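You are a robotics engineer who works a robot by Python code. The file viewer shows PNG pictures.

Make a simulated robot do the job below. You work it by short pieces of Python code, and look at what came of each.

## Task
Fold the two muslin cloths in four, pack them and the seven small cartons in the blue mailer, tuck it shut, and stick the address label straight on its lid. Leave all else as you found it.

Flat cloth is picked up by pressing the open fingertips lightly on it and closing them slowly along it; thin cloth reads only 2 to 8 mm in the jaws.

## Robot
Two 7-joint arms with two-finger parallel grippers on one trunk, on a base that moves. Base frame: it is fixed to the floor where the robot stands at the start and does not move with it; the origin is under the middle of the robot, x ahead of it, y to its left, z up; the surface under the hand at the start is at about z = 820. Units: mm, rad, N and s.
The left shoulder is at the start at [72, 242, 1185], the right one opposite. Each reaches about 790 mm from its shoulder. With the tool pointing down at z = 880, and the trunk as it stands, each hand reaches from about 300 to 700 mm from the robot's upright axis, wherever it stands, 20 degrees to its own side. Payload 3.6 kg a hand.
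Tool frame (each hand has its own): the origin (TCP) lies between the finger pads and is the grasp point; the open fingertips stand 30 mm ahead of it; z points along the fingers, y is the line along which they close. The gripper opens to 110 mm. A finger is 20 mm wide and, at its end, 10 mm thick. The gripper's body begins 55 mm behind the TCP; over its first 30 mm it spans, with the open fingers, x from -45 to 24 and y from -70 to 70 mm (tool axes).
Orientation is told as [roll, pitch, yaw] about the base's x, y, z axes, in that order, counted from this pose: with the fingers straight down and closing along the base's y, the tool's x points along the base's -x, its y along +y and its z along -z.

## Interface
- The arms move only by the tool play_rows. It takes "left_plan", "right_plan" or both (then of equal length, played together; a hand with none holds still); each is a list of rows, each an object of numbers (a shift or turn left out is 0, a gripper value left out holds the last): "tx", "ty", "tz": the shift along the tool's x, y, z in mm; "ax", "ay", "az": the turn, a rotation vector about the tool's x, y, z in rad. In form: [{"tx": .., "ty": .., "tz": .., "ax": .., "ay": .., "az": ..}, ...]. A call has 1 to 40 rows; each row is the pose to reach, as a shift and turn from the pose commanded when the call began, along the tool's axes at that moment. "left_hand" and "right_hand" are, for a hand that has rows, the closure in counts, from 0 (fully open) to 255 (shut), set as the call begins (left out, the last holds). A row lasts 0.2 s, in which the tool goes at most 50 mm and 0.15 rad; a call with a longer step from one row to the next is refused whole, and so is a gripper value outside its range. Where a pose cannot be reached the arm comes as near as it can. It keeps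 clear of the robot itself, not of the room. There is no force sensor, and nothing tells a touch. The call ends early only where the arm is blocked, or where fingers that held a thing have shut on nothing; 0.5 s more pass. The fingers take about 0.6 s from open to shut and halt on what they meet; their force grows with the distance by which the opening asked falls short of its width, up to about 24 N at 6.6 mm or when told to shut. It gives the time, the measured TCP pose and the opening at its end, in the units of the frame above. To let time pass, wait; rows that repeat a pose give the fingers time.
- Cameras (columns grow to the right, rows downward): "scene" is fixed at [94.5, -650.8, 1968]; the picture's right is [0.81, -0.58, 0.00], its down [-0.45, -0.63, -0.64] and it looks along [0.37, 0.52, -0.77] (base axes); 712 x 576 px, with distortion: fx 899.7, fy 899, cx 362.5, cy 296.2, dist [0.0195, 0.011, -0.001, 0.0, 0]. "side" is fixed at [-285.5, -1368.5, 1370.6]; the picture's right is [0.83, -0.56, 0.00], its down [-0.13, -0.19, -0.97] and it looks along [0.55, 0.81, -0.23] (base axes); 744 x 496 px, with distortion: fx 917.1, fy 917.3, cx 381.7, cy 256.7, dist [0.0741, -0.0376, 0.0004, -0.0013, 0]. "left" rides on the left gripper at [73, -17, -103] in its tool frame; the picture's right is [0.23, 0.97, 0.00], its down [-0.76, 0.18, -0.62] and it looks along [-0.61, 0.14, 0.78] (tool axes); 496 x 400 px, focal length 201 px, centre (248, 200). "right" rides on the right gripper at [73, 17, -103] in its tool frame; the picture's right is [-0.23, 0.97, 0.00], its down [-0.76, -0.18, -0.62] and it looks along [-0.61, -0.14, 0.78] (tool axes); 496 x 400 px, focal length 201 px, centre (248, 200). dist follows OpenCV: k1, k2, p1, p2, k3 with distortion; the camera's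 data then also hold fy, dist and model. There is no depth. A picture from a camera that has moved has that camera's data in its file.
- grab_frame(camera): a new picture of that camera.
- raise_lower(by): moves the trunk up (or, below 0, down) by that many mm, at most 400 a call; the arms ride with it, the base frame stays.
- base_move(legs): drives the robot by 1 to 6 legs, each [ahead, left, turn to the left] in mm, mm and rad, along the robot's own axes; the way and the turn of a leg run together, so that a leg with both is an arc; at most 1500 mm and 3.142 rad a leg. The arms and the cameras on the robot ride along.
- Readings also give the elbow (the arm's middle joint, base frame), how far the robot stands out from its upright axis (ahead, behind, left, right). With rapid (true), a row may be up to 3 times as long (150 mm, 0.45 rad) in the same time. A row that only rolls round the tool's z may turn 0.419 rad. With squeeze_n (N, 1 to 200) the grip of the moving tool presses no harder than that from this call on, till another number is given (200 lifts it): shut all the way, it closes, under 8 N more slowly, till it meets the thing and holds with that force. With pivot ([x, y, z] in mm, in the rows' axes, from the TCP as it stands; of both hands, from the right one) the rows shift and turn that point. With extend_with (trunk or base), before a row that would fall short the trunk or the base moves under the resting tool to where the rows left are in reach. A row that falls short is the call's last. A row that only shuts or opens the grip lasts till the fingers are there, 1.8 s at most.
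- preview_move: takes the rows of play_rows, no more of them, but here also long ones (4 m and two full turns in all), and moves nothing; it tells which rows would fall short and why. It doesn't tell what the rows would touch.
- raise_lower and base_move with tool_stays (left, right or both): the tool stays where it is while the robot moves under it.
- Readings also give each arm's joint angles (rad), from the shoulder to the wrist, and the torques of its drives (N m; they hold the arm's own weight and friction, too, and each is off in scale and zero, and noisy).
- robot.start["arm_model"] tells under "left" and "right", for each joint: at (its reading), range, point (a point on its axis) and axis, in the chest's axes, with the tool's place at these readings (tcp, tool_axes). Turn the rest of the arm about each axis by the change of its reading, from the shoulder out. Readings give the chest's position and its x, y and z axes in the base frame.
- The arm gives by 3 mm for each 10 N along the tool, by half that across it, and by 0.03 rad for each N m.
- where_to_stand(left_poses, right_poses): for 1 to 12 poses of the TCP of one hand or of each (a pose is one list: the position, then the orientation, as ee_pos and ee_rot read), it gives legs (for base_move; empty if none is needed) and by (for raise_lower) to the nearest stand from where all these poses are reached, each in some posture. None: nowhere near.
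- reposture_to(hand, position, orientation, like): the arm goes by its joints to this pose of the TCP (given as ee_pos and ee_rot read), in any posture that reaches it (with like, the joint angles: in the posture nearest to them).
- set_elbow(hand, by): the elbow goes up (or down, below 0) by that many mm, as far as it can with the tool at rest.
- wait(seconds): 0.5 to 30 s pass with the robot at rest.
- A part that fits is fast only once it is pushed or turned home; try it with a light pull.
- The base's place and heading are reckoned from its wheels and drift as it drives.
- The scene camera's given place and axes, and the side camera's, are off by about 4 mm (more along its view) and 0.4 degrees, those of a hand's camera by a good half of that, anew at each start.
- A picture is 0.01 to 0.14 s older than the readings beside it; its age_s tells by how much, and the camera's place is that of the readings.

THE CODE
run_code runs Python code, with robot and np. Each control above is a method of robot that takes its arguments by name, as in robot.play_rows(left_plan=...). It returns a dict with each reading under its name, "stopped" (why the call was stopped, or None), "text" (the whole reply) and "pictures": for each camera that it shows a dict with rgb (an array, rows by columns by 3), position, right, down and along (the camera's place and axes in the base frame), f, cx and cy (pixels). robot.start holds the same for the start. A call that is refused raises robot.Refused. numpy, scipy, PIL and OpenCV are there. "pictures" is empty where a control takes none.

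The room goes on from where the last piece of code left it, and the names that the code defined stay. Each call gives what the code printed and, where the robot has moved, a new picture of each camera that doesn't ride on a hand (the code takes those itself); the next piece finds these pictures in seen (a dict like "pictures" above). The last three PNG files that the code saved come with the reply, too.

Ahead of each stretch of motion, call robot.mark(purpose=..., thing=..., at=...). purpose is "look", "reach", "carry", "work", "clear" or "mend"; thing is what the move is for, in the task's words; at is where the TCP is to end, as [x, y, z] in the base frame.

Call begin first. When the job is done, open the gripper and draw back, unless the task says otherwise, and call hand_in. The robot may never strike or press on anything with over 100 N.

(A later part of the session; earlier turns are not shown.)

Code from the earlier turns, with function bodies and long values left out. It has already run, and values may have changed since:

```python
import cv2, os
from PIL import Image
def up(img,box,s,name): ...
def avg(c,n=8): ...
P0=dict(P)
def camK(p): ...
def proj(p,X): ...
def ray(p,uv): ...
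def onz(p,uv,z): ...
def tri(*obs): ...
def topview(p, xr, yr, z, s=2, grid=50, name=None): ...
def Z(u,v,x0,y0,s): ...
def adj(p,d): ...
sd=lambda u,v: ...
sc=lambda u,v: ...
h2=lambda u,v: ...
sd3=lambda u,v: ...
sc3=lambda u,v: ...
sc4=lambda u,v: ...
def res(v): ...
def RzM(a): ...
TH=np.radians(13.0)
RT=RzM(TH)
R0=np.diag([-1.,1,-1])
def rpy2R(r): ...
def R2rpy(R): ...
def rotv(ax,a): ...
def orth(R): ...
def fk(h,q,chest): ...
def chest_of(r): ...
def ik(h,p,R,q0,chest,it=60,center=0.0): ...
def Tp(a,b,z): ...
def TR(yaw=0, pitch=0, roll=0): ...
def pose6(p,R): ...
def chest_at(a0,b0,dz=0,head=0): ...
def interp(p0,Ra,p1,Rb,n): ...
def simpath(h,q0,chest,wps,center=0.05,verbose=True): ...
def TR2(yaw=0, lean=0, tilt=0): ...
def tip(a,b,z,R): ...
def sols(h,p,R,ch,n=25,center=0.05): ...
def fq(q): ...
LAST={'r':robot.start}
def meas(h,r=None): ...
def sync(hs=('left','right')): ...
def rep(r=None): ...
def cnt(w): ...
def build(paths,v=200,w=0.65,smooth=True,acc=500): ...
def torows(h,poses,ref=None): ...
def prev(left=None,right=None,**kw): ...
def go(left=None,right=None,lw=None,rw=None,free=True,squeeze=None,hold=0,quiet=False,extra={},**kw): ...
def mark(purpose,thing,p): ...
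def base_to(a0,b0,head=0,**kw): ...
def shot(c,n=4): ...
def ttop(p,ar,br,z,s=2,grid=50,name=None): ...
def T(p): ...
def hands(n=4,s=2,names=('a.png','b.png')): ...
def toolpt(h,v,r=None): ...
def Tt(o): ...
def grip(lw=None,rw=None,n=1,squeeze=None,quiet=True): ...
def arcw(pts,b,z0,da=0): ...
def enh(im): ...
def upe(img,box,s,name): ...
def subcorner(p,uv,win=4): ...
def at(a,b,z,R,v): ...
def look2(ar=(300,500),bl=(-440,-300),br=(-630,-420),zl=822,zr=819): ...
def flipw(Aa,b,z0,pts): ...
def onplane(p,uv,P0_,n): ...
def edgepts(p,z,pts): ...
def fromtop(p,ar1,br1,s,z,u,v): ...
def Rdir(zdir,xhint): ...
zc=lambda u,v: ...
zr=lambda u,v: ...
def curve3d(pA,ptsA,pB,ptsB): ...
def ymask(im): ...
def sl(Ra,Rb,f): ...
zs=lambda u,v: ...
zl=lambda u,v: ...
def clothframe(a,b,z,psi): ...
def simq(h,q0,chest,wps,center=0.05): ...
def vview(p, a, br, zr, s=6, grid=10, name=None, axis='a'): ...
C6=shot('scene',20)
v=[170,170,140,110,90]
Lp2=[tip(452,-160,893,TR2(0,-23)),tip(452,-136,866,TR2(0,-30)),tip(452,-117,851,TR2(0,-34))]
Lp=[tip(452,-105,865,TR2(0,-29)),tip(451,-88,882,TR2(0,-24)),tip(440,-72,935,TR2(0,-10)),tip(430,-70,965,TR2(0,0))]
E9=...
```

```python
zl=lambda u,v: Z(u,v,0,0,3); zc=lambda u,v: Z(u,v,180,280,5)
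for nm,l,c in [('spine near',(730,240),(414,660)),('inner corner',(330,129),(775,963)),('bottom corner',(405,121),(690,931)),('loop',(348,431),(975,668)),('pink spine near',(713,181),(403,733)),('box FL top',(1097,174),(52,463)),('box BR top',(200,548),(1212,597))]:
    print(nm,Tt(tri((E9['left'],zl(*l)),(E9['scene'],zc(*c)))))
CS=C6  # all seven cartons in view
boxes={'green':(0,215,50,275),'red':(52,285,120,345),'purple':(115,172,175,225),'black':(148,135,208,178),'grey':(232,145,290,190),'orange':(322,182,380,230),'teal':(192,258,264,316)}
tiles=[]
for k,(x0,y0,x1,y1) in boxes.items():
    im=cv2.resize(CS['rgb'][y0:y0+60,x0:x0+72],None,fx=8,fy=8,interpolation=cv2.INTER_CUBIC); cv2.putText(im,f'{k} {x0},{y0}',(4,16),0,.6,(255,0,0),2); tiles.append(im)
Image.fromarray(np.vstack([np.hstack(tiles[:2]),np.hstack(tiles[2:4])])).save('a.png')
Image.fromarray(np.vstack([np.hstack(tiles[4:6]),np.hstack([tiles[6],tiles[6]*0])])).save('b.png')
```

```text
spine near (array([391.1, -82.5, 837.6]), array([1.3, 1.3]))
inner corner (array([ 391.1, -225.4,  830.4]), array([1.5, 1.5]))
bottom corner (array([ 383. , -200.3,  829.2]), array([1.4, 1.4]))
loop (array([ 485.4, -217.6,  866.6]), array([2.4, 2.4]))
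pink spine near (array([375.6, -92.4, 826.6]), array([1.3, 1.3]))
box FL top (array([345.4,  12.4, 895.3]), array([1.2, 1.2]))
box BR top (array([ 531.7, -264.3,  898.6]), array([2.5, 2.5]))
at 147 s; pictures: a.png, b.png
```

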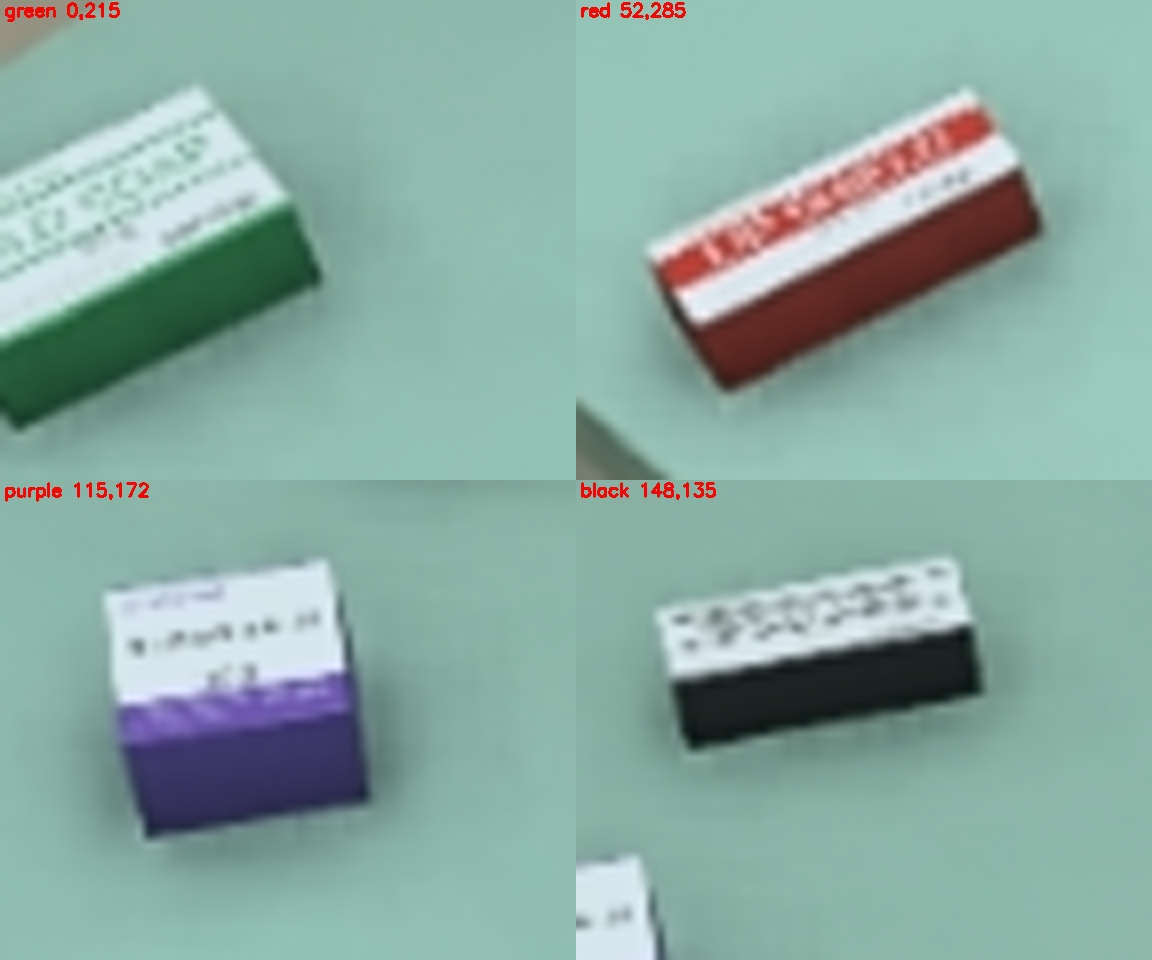

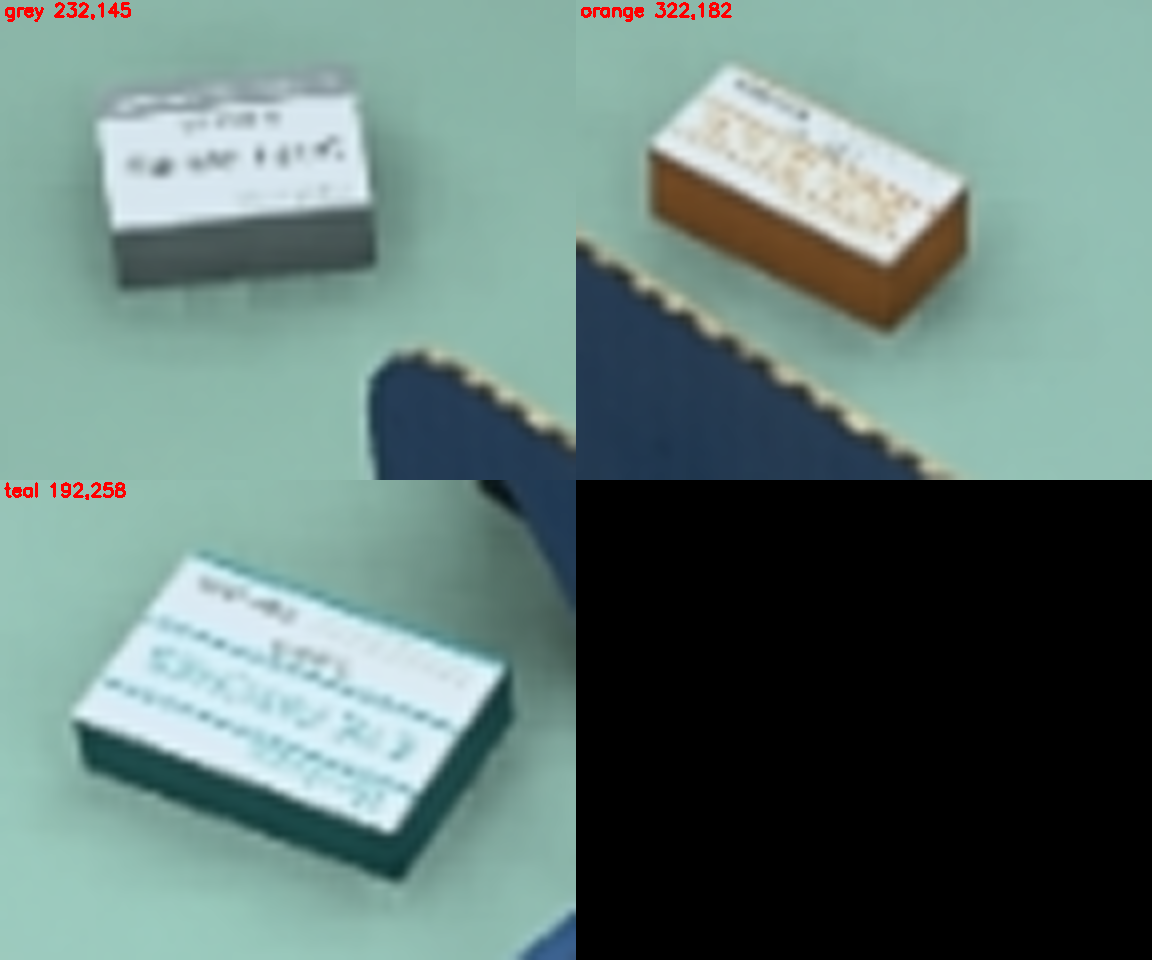

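```python
from scipy.optimize import least_squares
# (su,sv,top): pixel in tile
obs={'green':((0,215),(0,0),{(1,1,1):(199,84),(1,-1,1):(295,203),(1,-1,0):(323,283),(-1,-1,0):(17,433)}),
'red':((52,285),(576,0),{(-1,1,1):(644,248),(1,1,1):(970,88),(1,-1,1):(1023,166),(-1,-1,1):(698,327),(-1,-1,0):(726,394),(1,-1,0):(1045,234)}),
'purple':((115,172),(0,480),{(-1,1,1):(104,590),(1,1,1):(329,558),(1,-1,1):(354,708),(-1,-1,1):(125,742),(-1,-1,0):(147,838),(1,-1,0):(371,801)}),
'black':((148,135),(576,480),{(-1,1,1):(655,607),(1,1,1):(953,555),(1,-1,1):(973,624),(-1,-1,1):(672,679),(-1,-1,0):(690,751),(1,-1,0):(985,693)}),
'grey':((232,145),(0,0),{(-1,1,1):(97,90),(1,1,1):(352,65),(1,-1,1):(373,202),(-1,-1,1):(113,229),(-1,-1,0):(119,291),(1,-1,0):(377,266)}),
'orange':((322,182),(576,0),{(-1,1,1):(732,60),(1,1,1):(969,183),(1,-1,1):(888,267),(-1,-1,1):(649,148),(-1,-1,0):(652,215),(1,-1,0):(888,335),(1,1,0):(969,250)}),
'teal':((192,258),(0,480),{(-1,1,1):(194,549),(1,1,1):(510,659),(1,-1,1):(396,833),(-1,-1,1):(72,718),(-1,-1,0):(86,769),(1,-1,0):(402,884),(1,1,0):(516,714)})}
def corner(x,k,z0=817):
    a,b,th,L,W,H=x; u=np.array([np.cos(th),np.sin(th)]); v=np.array([-np.sin(th),np.cos(th)])
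    p=np.array([a,b])+u*k[0]*L/2+v*k[1]*W/2; return Tp(p[0],p[1],z0+H*k[2])
CART={}
for nm,((x0,y0),(ox,oy),d) in obs.items():
    ks=list(d); uv=np.array([Z(d[k][0]-ox,d[k][1]-oy,x0,y0,8) for k in ks])
    c=T(onz(CS,uv.mean(0),830))
    f=lambda x:(proj(CS,np.array([corner(x,k) for k in ks]))-uv).ravel()
    s=least_squares(f,[c[0],c[1],-.7,60,40,25]); CART[nm]=s.x
    print(f"{nm:7s} a {s.x[0]:.1f} b {s.x[1]:.1f} dir {np.degrees(s.x[2]):.1f} L {s.x[3]:.1f} W {s.x[4]:.1f} H {s.x[5]:.1f} res {np.abs(s.fun).max():.2f}")
for dz in [-200,-100,0,100]:
    print(dz, robot.start.get('chest position'))
    break
print(LAST['r']['text'][:1500])
```

```text
green   a 345.1 b 472.0 dir -10.0 L 69.5 W 44.6 H 24.5 res 0.22
red     a 334.8 b 263.9 dir -12.5 L 69.5 W 24.5 H 21.9 res 0.17
purple  a 567.2 b 395.0 dir -35.0 L 49.4 W 49.3 H 29.0 res 0.33
black   a 684.7 b 439.1 dir -32.0 L 69.5 W 25.5 H 21.8 res 0.20
grey    a 768.0 b 304.0 dir -39.8 L 59.4 W 47.4 H 19.5 res 0.13
orange  a 800.5 b 110.7 dir -83.5 L 64.7 W 32.1 H 21.5 res 0.49
teal    a 527.9 b 137.4 dir -72.3 L 74.3 W 49.9 H 17.0 res 0.24
-200 [53.2, 0.4, 1188.1]
clock: 146.5
left_ee_pos: [434.0, 29.7, 995.2]
left_ee_rot: [0.0, -0.002, 0.229]
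left_gripper_width: 24.2
left_joint angles: [1.74, 1.522, -1.595, 1.845, 2.183, -1.904, 0.937]
left_joint torques: [7.22, -0.87, 6.53, -0.45, 0.1, -0.16, 0.09]
left_elbow: [144.1, 27.8, 1186.2]
right_ee_pos: [618.3, -811.1, 1005.6]
right_ee_rot: [-0.004, -0.002, -0.555]
right_gripper_width: 30.1
right_joint angles: [2.302, 1.36, -2.185, 2.129, -2.049, 1.782, -2.182]
right_joint torques: [7.5, -3.84, 6.29, -0.79, 0.26, 0.03, 0.08]
right_elbow: [429.1, -1029.0, 1221.1]
left joints allow a turn about the tool's z of: [3.84, -2.094]
trunk travel left (down, up): [-302.0, 461.0]
robot x, y, heading: [152.9, -536.1, 0.229]
stands out: [460.0, 320.0, 610.0, 610.0]
chest position: [206.3, -524.2, 1188.6]
chest axes: [[0.9636, 0.2236, -0.1463], [-0.2261, 0.9741, -0.0001], [0.1425, 0.0331, 0.9892]]
at 147 s; pictures: none, as the robot has not moved
```

```python
r=LAST['r']; x,y,th=r['robot x, y, heading']; B0=RT.T@[x,y,0]; print(B0)
for d in [660,690,720,750,780,820]:
    print(d,end=' '); prev(left=[tip(B0[0]+d,B0[1]+242,825,TR2(0))],v=240)
print(robot.start['text'][:1200])
```

```text
[  28.4 -556.8    0. ]
660 rows 10 | every row is in reach
690 rows 11 | left hand would fall short: row 10, 11 (row 10: the arm is stretched; short by 26.0 mm and 0.0 rad; the last pose is in reach with the trunk moved by -150.0 mm; with extend_with the robot looks for a place from which the rows are in reach)
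720 rows 11 | left hand would fall short: row 9, 10, 11 (row 9: the arm is stretched; short by 28.0 mm and 0.0 rad; the last pose is in reach with the trunk moved by -250.0 mm; with extend_with the robot looks for a place from which the rows are in reach)
750 rows 12 | left hand would fall short: row 9, 10, 11, 12 (row 9: the arm is stretched; short by 23.0 mm and 0.0 rad; the last pose is in reach with the trunk moved by -200.0 mm; with extend_with the robot looks for a place from which the rows are in reach)
780 rows 12 | left hand would fall short: row 8, 9, 10, 11, 12 (row 8: the arm is stretched; short by 5.0 mm and 0.0 rad; the last pose is in reach with the trunk moved by -300.0 mm; with extend_with the robot looks for a place from which the rows are in reach)
820 rows 13 | left hand would fall short: row 8, 9, 10, 11, 12, 13 (row 8: the arm is stretched; short by 8.0 mm and 0.0 rad; no clear posture reaches the last pose from here; it does with the base 100.0 mm ahead and 0.0 to the left and the trunk moved by -300.0; with extend_with the robot looks for a place from which the rows are in reach)
clock: 0.0
left_ee_pos: [339.1, 376.8, 1114.1]
left_ee_rot: [-0.003, 0.002, 0.009]
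left_gripper_width: 110.0
left_joint angles: [2.609, 1.463, -2.068, 2.211, 2.73, -2.306, 1.621]
left_joint torques: [6.27, -8.41, 5.26, -1.82, 0.01, -0.07, 0.03]
left_elbow: [120.8, 549.0, 1223.0]
right_ee_pos: [410.0, 35.0, 1122.8]
right_ee_rot: [-0.007, 0.003, 0.0]
right_gripper_width: 110.0
right_joint angles: [2.18, 0.112, -1.686, 1.625, -1.681, 1.815, -2.243]
right_joint torques: [12.46, 3.55, 6.07, -3.36, 0.26, 0.06, 0.06]
right_elbow: [353.9, -248.1, 1322.1]
trunk travel left (down, up): [-301.0, 462.0]
robot x, y, heading: [-1.0, -0.6, -0.003]
stands out: [470.0, 280.0, 620.0, 310.0]
chest position: [53.2, 0.4, 1188.1]
chest axes: [[0.9892, 0.0, -0.1467], [0.0, 1.0, -0.0002], [0.1467, 0.0002, 0.9892]]
at 147 s; pictures: scene, side
```

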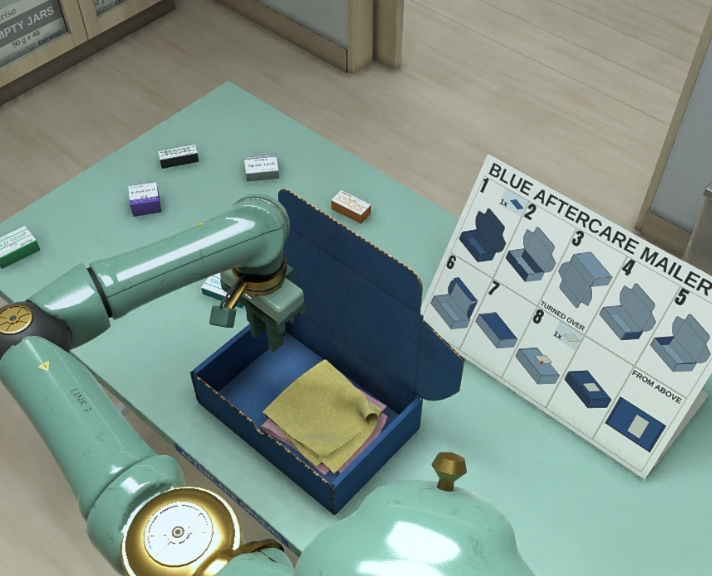

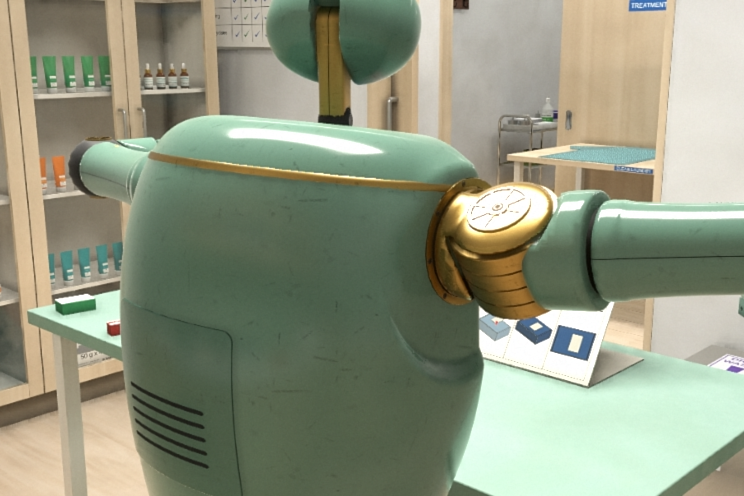

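```python
S=shot('side',4)
ax=np.array(LAST['r']['robot x, y, heading'][:2])
up(S['rgb'],(400,380,520,496),8,'a.png')
for uv in [(481,360),(480,400),(473,430),(464,460),(456,480),(450,495)]:
    C,v=ray(S,uv); n=np.array([v[1],-v[0]]); n/=np.linalg.norm(n); t=(ax-C[:2])@v[:2]/(v[:2]@v[:2])
    print(uv,'support',round((C[:2]-ax)@n,1),'dir',round(np.degrees(np.arctan2(n[1],n[0])-TH),1),'z',round(C[2]+t*v[2]))
def RY(yaw,pitch=0):
    # yaw as TR2; pitch about the closing axis, <0: top towards the camera side
    return RT@RzM(np.radians(yaw))@rotv([0,1,0],np.radians(pitch))@R0
print(np.abs(RY(0,-20)-TR2(0,0,-20)).max(),np.abs(RY(-30)-TR2(-30)).max())
ch=chest_at(72,-137); q0=LAST['r']['left_joint angles']
def chk(nm,wps):
    q=np.array(q0); s=nm+': '
    for wp in wps:
        q,w,m,pts=simq('left',q,ch,[wp]); s+=f"[e{w:.0f} m{m:.2f} q4 {q[3]:.2f} q7 {q[6]:.2f}] "
    print(s)
chk('purple',[tip(567,395,824,RY(-35)),tip(460,80,935,RY(0)),tip(403,-45,935,RY(0)),tip(403,-45,828,RY(0))])
chk('green',[tip(337,473,824,RY(-10)),tip(400,380,880,RY(-10)),tip(460,80,935,RY(0)),tip(465,-45,828,RY(0))])
chk('red',[tip(335,264,824,RY(-12)),tip(400,240,880,RY(-10)),tip(460,80,935,RY(0)),tip(440,-120,840,RY(0))])
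chk('teal',[tip(528,137,822,RY(-72))])
for yaw,p in [(58,-13),(-32,-25)]: chk('black',[tip(685,439,824,RY(yaw,p))])
for yaw,p in [(50,-20),(-40,-30)]: chk('grey',[tip(768,304,824,RY(yaw,p))])
for yaw,p in [(6.5,-18),(6.5,-22)]: chk('orange',[tip(800,111,824,RY(yaw,p))])
```

```text
(481, 360) support 210.1 dir -53.6 z 1044
(480, 400) support 210.1 dir -53.6 z 999
(473, 430) support 203.3 dir -53.2 z 964
(464, 460) support 194.4 dir -52.6 z 928
(456, 480) support 186.1 dir -52.1 z 904
(450, 495) support 179.8 dir -51.7 z 885
0.0 0.0
purple: [e0 m0.73 q4 1.18 q7 -0.13] [e0 m0.28 q4 2.23 q7 1.86] [e0 m0.21 q4 2.30 q7 2.29] [e0 m0.22 q4 2.19 q7 2.23] 
green: [e0 m0.65 q4 1.71 q7 0.03] [e0 m0.56 q4 1.96 q7 0.50] [e0 m0.24 q4 2.23 q7 1.90] [e0 m0.30 q4 1.98 q7 2.03] 
red: [e0 m0.16 q4 2.35 q7 0.92] [e0 m0.16 q4 2.30 q7 1.08] [e0 m0.19 q4 2.23 q7 1.89] [e0 m0.29 q4 1.92 q7 2.22] 
teal: [e0 m0.57 q4 1.84 q7 0.15] 
black: [e7 m0.28 q4 0.31 q7 1.10] 
black: [e25 m0.02 q4 0.05 q7 -0.96] 
grey: [e11 m0.02 q4 0.05 q7 1.10] 
grey: [e32 m0.02 q4 0.05 q7 -0.95] 
orange: [e4 m0.23 q4 0.26 q7 0.62] 
orange: [e0 m0.50 q4 0.54 q7 0.79]
at 147 s; pictures: a.png
```

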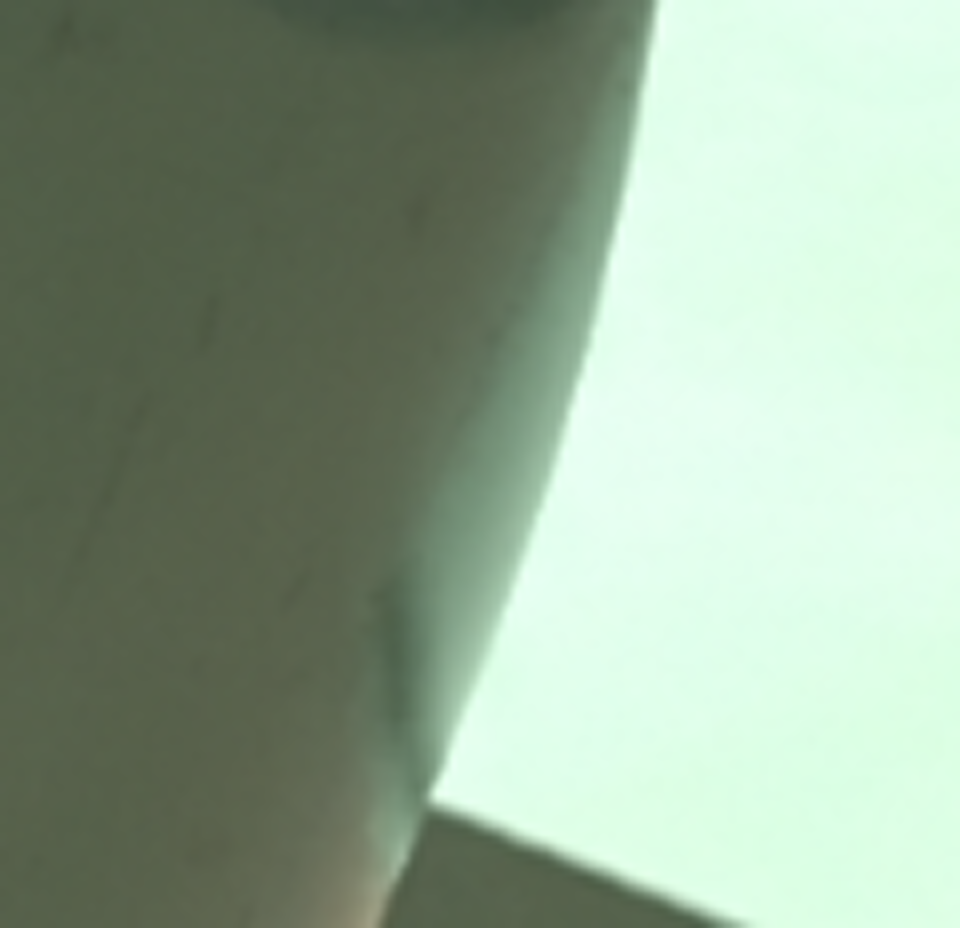

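```python
mark('reach','purple carton',Tp(484,358,995))
base_to(80,-132)
F0={c:shot(c,6) for c in ['scene','left','right']}
up(F0['left']['rgb'],(0,0,496,300),3,'a.png'); up(F0['right']['rgb'],(0,0,496,300),3,'b.png');
```

```text
base [  84.  -133.3    0. ] -0.9678863022527134
t 149.9 stopped: None
left  tcp [497.8 348.8 994.9] tip [497.8 348.6 964.9] w 24.2 q  1.74  1.52 -1.59  1.84  2.19 -1.91  0.94 elbow [ 216.9  418.9 1185.9] dev [0. 0. 0.] [-0. -0. -0.]
right tcp [ 469.1 -511.1 1005.6] tip [ 469.1 -511.2  975.6] w 30.1 q  2.30  1.36 -2.19  2.13 -2.05  1.78 -2.18 elbow [ 232.2 -675.2 1221. ] dev [0. 0. 0.] [0. 0. 0.]
at 150 s; pictures: scene, side, a.png, b.png
```

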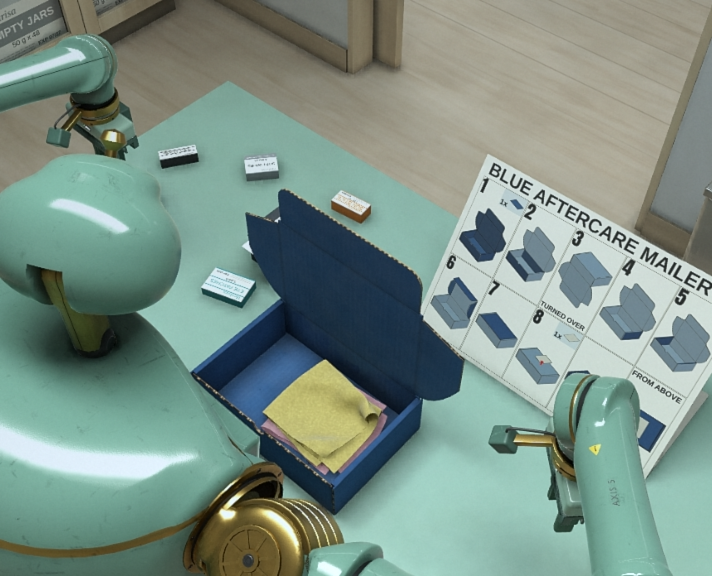

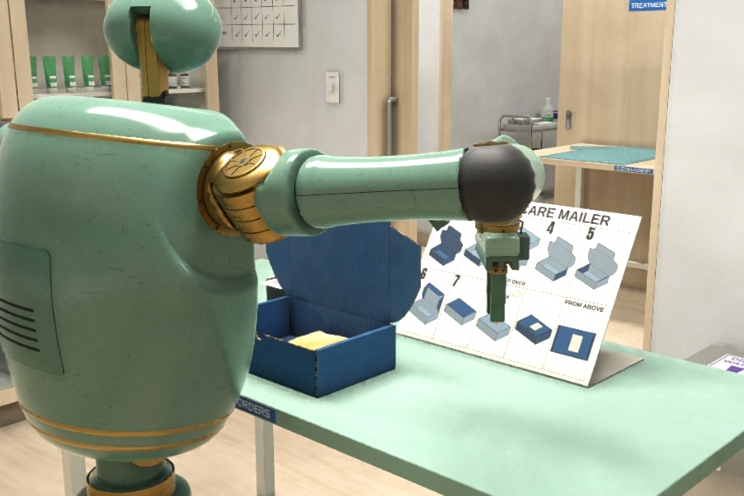

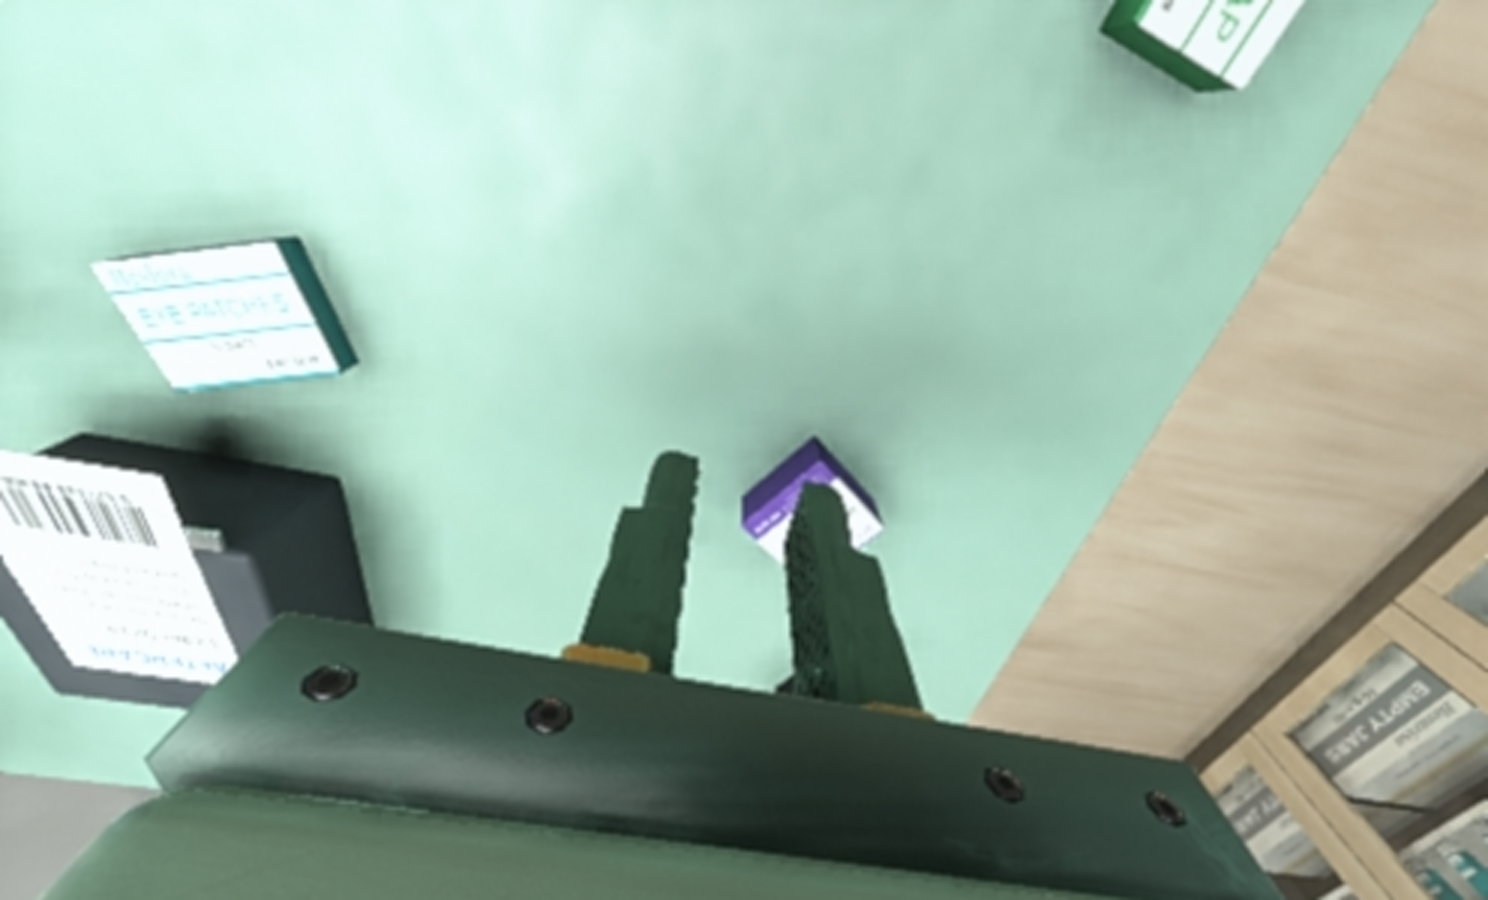

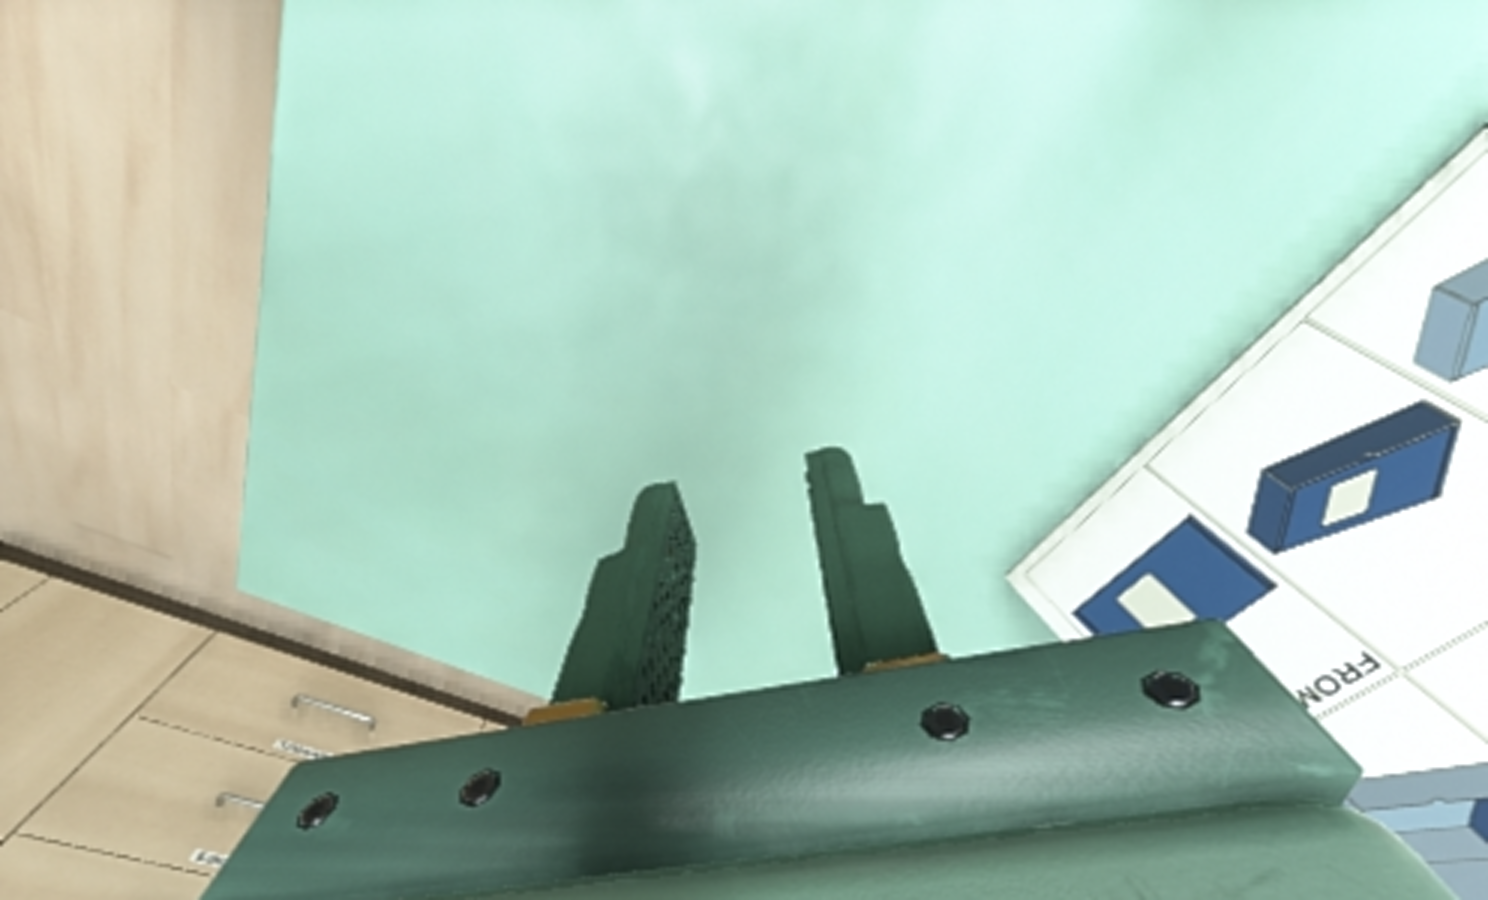

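```python
EDG=[((-1,-1,1),(1,-1,1)),((1,-1,1),(1,1,1)),((1,1,1),(-1,1,1)),((-1,1,1),(-1,-1,1))]+[((i,j,0),(i,j,1)) for i in(-1,1) for j in(-1,1)]+[((-1,-1,0),(1,-1,0)),((1,-1,0),(1,1,0)),((1,1,0),(-1,1,0)),((-1,1,0),(-1,-1,0))]
def overlay(p,items,box,s,name,off=(0,0),z0=817):
    x0,y0,x1,y1=box; im=up(p['rgb'],box,s,name).copy()
    for x in items:
        zz=x[6] if len(x)>6 else z0
        x=np.array(x[:6])+[off[0],off[1],0,0,0,0]
        for e in EDG:
            uv=proj(p,[corner(x,e[0],zz),corner(x,e[1],zz)])
            if np.abs(uv).max()>3000: continue
            q=((uv-[x0,y0]+.5)*s-.5); cv2.line(im,tuple(int(round(v)) for v in q[0]),tuple(int(round(v)) for v in q[1]),(255,0,0),1,cv2.LINE_AA)
    Image.fromarray(im).save(name); return im
overlay(F0['left'],CART.values(),(0,0,496,260),3.5,'a.png')
zl=lambda u,v: Z(u,v,0,0,3)
for nm,k,uv in [('teal',(-1,-1,1),(277,239)),('teal',(1,-1,1),(92,262)),('teal',(1,1,1),(175,392)),('teal',(-1,1,1),(340,375)),('purple',(1,-1,1),(742,526)),('purple',(-1,-1,0),(815,437)),('purple',(-1,1,1),(884,527)),('green',(1,1,1),(1241,88)),('green',(1,-1,0),(1100,31))]:
    X=corner(CART[nm],k); print(nm,k,(T(onz(F0['left'],zl(*uv),X[2]))-T(X))[:2])
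upe(F0['scene']['rgb'],(230,190,300,280),12,'b.png')
upe(F0['side']['rgb'],(245,250,325,320),12,'c.png');
```

```text
teal (-1, -1, 1) [2.5 2.1]
teal (1, -1, 1) [3.  0.7]
teal (1, 1, 1) [ 4.2 -1.6]
teal (-1, 1, 1) [ 4. -0.]
purple (1, -1, 1) [1.8 3. ]
purple (-1, -1, 0) [2.8 2.7]
purple (-1, 1, 1) [0.4 1.9]
green (1, 1, 1) [-0.1  0.6]
green (1, -1, 0) [0.8 2.2]
Traceback (most recent call last):
  File "code92", line 18, in <module>
    upe(F0['side']['rgb'],(245,250,325,320),12,'c.png');
        ~~^^^^^^^^
KeyError: 'side'
at 150 s; pictures: a.png, b.png
```

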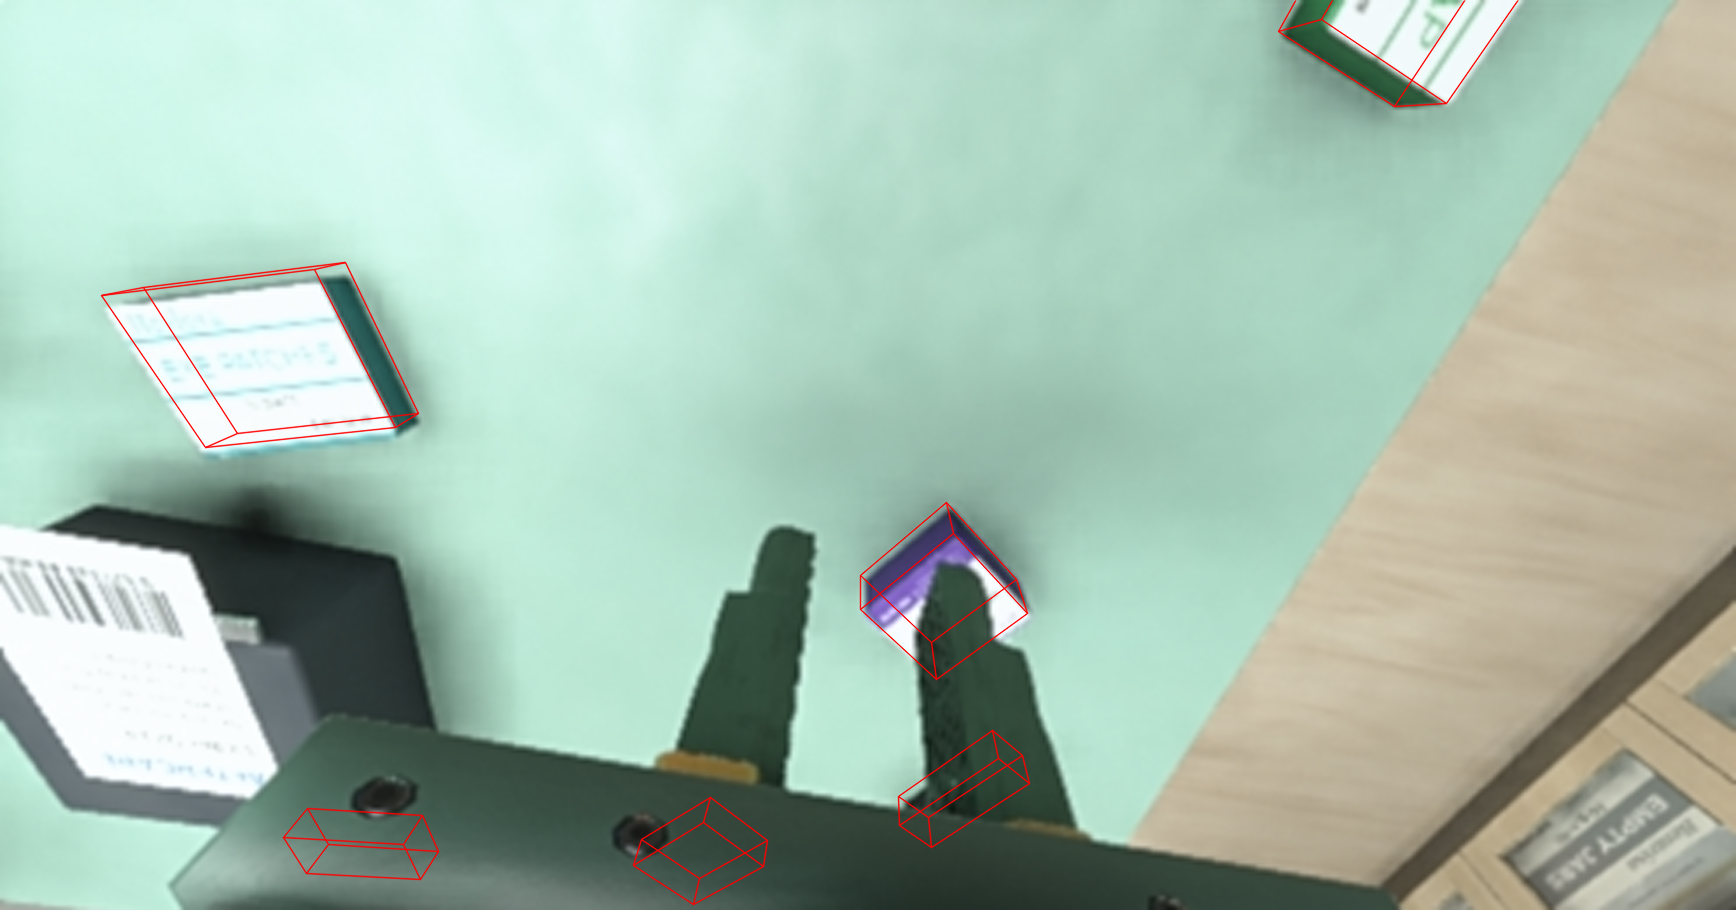

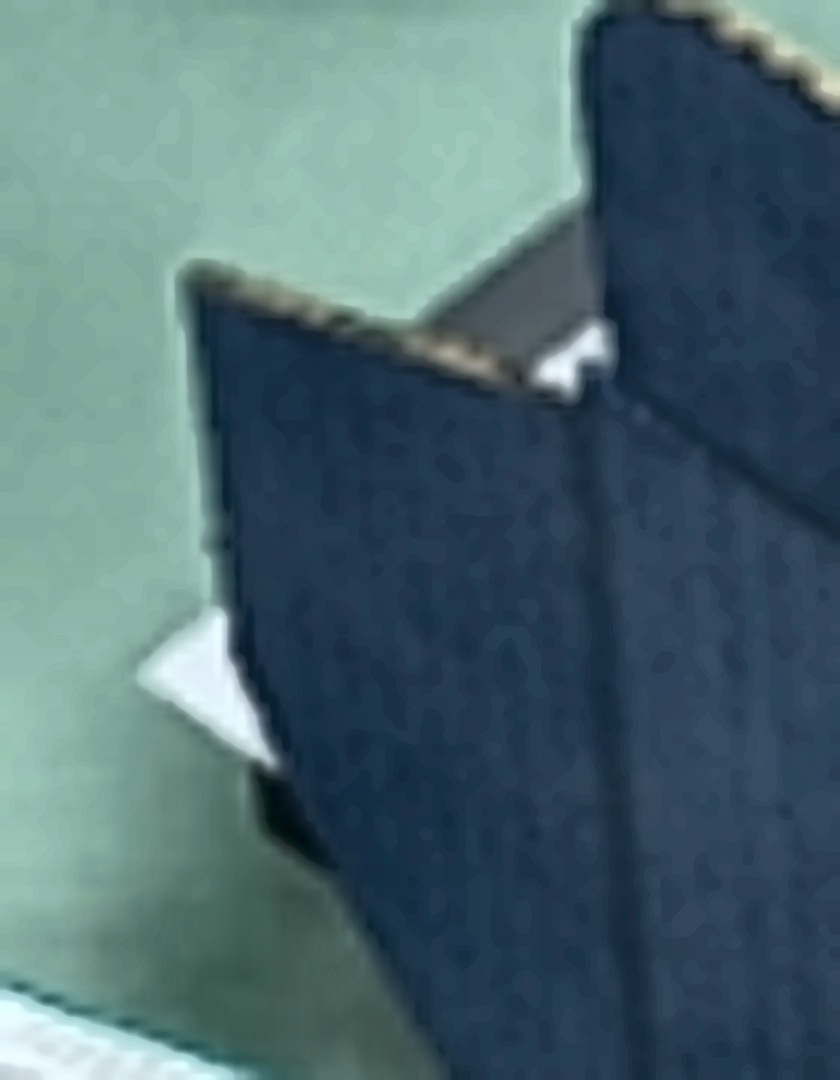

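```python
F0['side']=shot('side',10)
zc=lambda u,v: Z(u,v,230,190,12); zl=lambda u,v: Z(u,v,0,0,3)
print('label NL',Tt(tri((F0['left'],zl(163,476)),(F0['scene'],zc(138,676)))))
print('printer bottom NL',Tt(tri((F0['left'],zl(338,478)),(F0['scene'],zc(262,832)))),T(onz(F0['left'],zl(338,478),817)),'NR',T(onz(F0['left'],zl(82,433),817)))
for z in [875,882,890]:
    print(z,'top NL',T(onz(F0['left'],zl(251,554),z)),'top FR',T(onz(F0['left'],zl(60,693),z)),'label FR',T(onz(F0['left'],zl(75,666),z)),'label side',T(onz(F0['left'],zl(236,662),z)))
upe(F0['side']['rgb'],(245,250,325,320),12,'c.png')
ttop(F0['left'],(540,780),(20,230),884,s=4,name='a.png')
Lp0=P0['left']; ttop(Lp0,(540,780),(20,230),884,s=4,name='b.png');
```

```text
label NL (array([569.8, 141.4, 890.9]), array([1.9, 1.9]))
printer bottom NL (array([603.6, 160.4, 818.2]), array([2.7, 2.7])) [607.6 159.  817. ] NR [607.8  41.7 817. ]
875 top NL [617.4 149.6 875. ] top FR [736.3  22.6 875. ] label FR [711.9  40.1 875. ] label side [691.4 122.5 875. ]
882 top NL [611.3 155.3 882. ] top FR [726.5  32.4 882. ] label FR [702.8  49.3 882. ] label side [683.  129.1 882. ]
890 top NL [604.4 162.  890. ] top FR [715.3  43.6 890. ] label FR [692.5  59.9 890. ] label side [673.4 136.7 890. ]
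at 150 s; pictures: c.png, a.png, b.png
```

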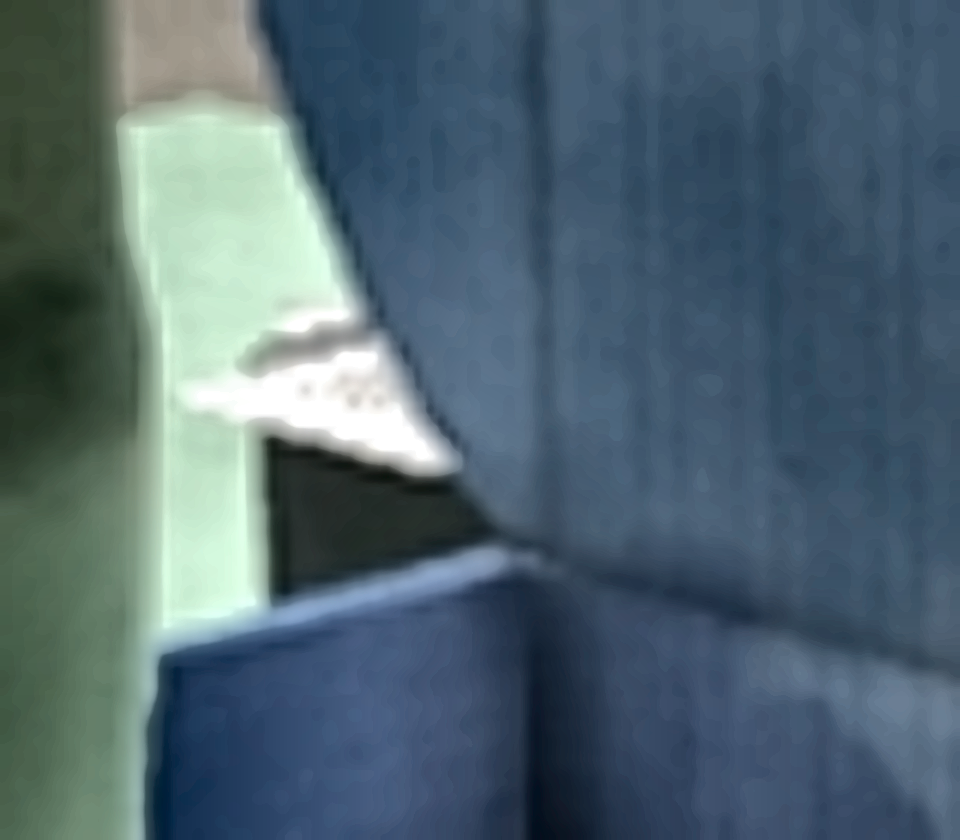

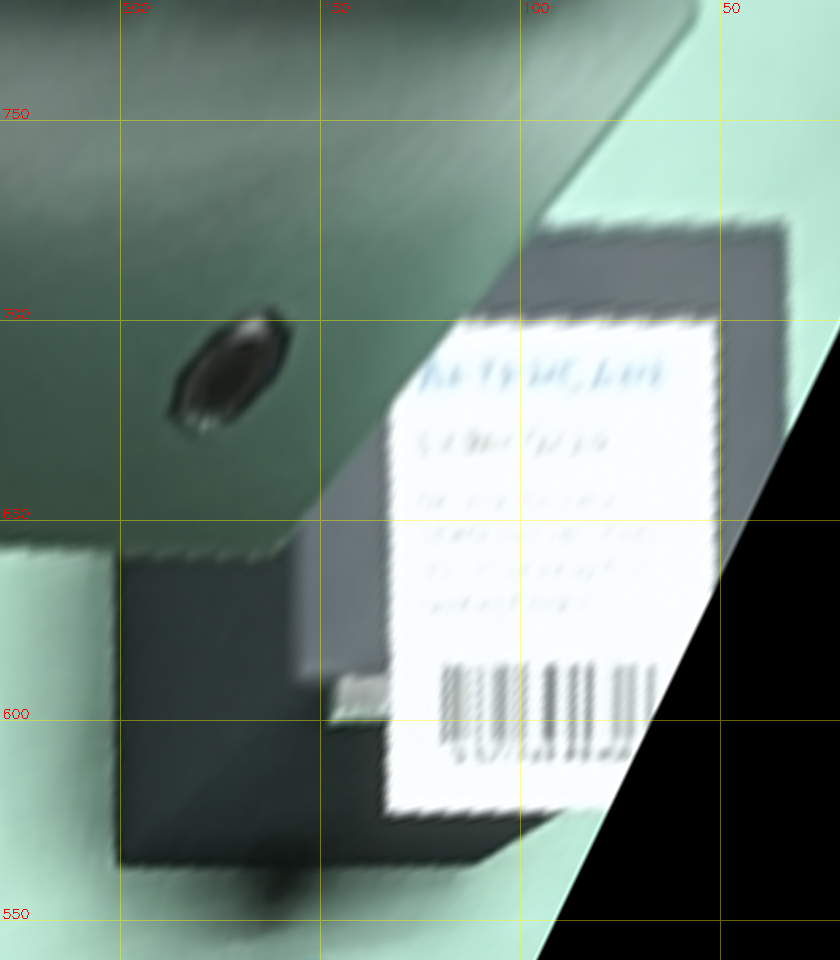

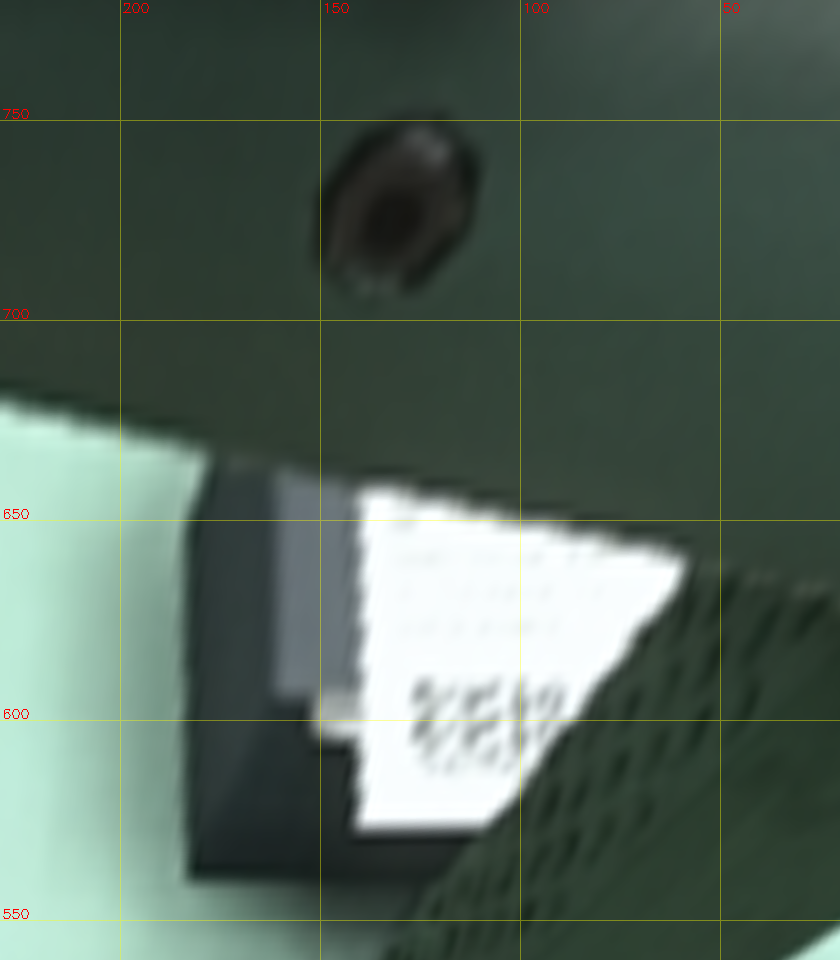

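```python
def tp(h='left'):
    p,R=meas(h); return T(p+30*R[:,2])
Rg=RY(-35)
Lp=[tip(555,389,895,RY(-29)),tip(569,397.5,858,Rg),tip(569,397.5,823,Rg)]
if prev(left=Lp,v=[200,160,110]):
    mark('reach','purple carton',Lp[-1][0])
    go(left=Lp,lw=68,v=[200,160,110],free=False)
    grip(lw=42,n=2,squeeze=15); rep()
    Lp=[tip(566,393,852,Rg),tip(500,260,905,RY(-20)),tip(445,100,928,RY(-6)),tip(412,0,928,RY(0)),tip(405,-44,912,RY(0))]
    if 40<LAST['r']['left_gripper_width']<52 and prev(left=Lp,v=[140,240,240,220,140]):
        mark('carry','purple carton',Tp(405,-44,858))
        go(left=Lp,v=[140,240,240,220,140],free=False)
        G0={c:shot(c,4) for c in ['scene','left']}
        up(G0['left']['rgb'],(0,0,496,300),3,'a.png'); ttop(G0['left'],(330,550),(-280,30),822,s=4,name='b.png')
```

```text
rows 8 | every row is in reach
t 151.9 stopped: None
left  tcp [568.8 397.6 852.9] tip [568.8 397.7 822.9] w 68.0 q  1.40  1.23 -1.61  1.29  1.97 -1.44 -0.11 elbow [ 296.6  391.3 1143.1] dev [-0.2  0.1 -0.1] [0.2 0.  0.2]
right tcp [ 469.3 -511.1 1005.6] tip [ 469.3 -511.1  975.6] w 30.1 q  2.30  1.36 -2.19  2.13 -2.05  1.78 -2.18 elbow [ 232.2 -675.2 1221. ] dev [0.1 0.1 0. ] [0. 0. 0.]
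t 153.2 w 49.5 30.1 None
t 153.2 stopped: None
left  tcp [568.9 397.8 853.1] tip [568.8 397.9 823.1] w 49.5 q  1.40  1.22 -1.61  1.28  1.98 -1.45 -0.12 elbow [ 297.4  390.1 1142.9] dev [-0.1  0.3  0.1] [ 0.1  0.2 -0.1]
right tcp [ 469.1 -511.1 1005.6] tip [ 469.1 -511.2  975.6] w 30.1 q  2.30  1.36 -2.19  2.13 -2.05  1.78 -2.18 elbow [ 232.2 -675.2 1221. ] dev [0. 0. 0.] [0. 0. 0.]
rows 14 | every row is in reach
t 156.5 stopped: None
left  tcp [405.1 -43.8 941.8] tip [405.1 -43.8 911.8] w 49.3 q  1.71  0.54 -1.77  2.34  1.95 -1.71  2.36 elbow [ 450.3  238.7 1176.8] dev [ 0.1  0.2 -0.2] [-0.   0.1  0.1]
right tcp [ 469.3 -511.1 1005.7] tip [ 469.3 -511.1  975.7] w 30.1 q  2.30  1.36 -2.19  2.13 -2.05  1.78 -2.18 elbow [ 232.2 -675.2 1221. ] dev [0.1 0.1 0.1] [0. 0. 0.]
at 156 s; pictures: scene, side, a.png, b.png
```

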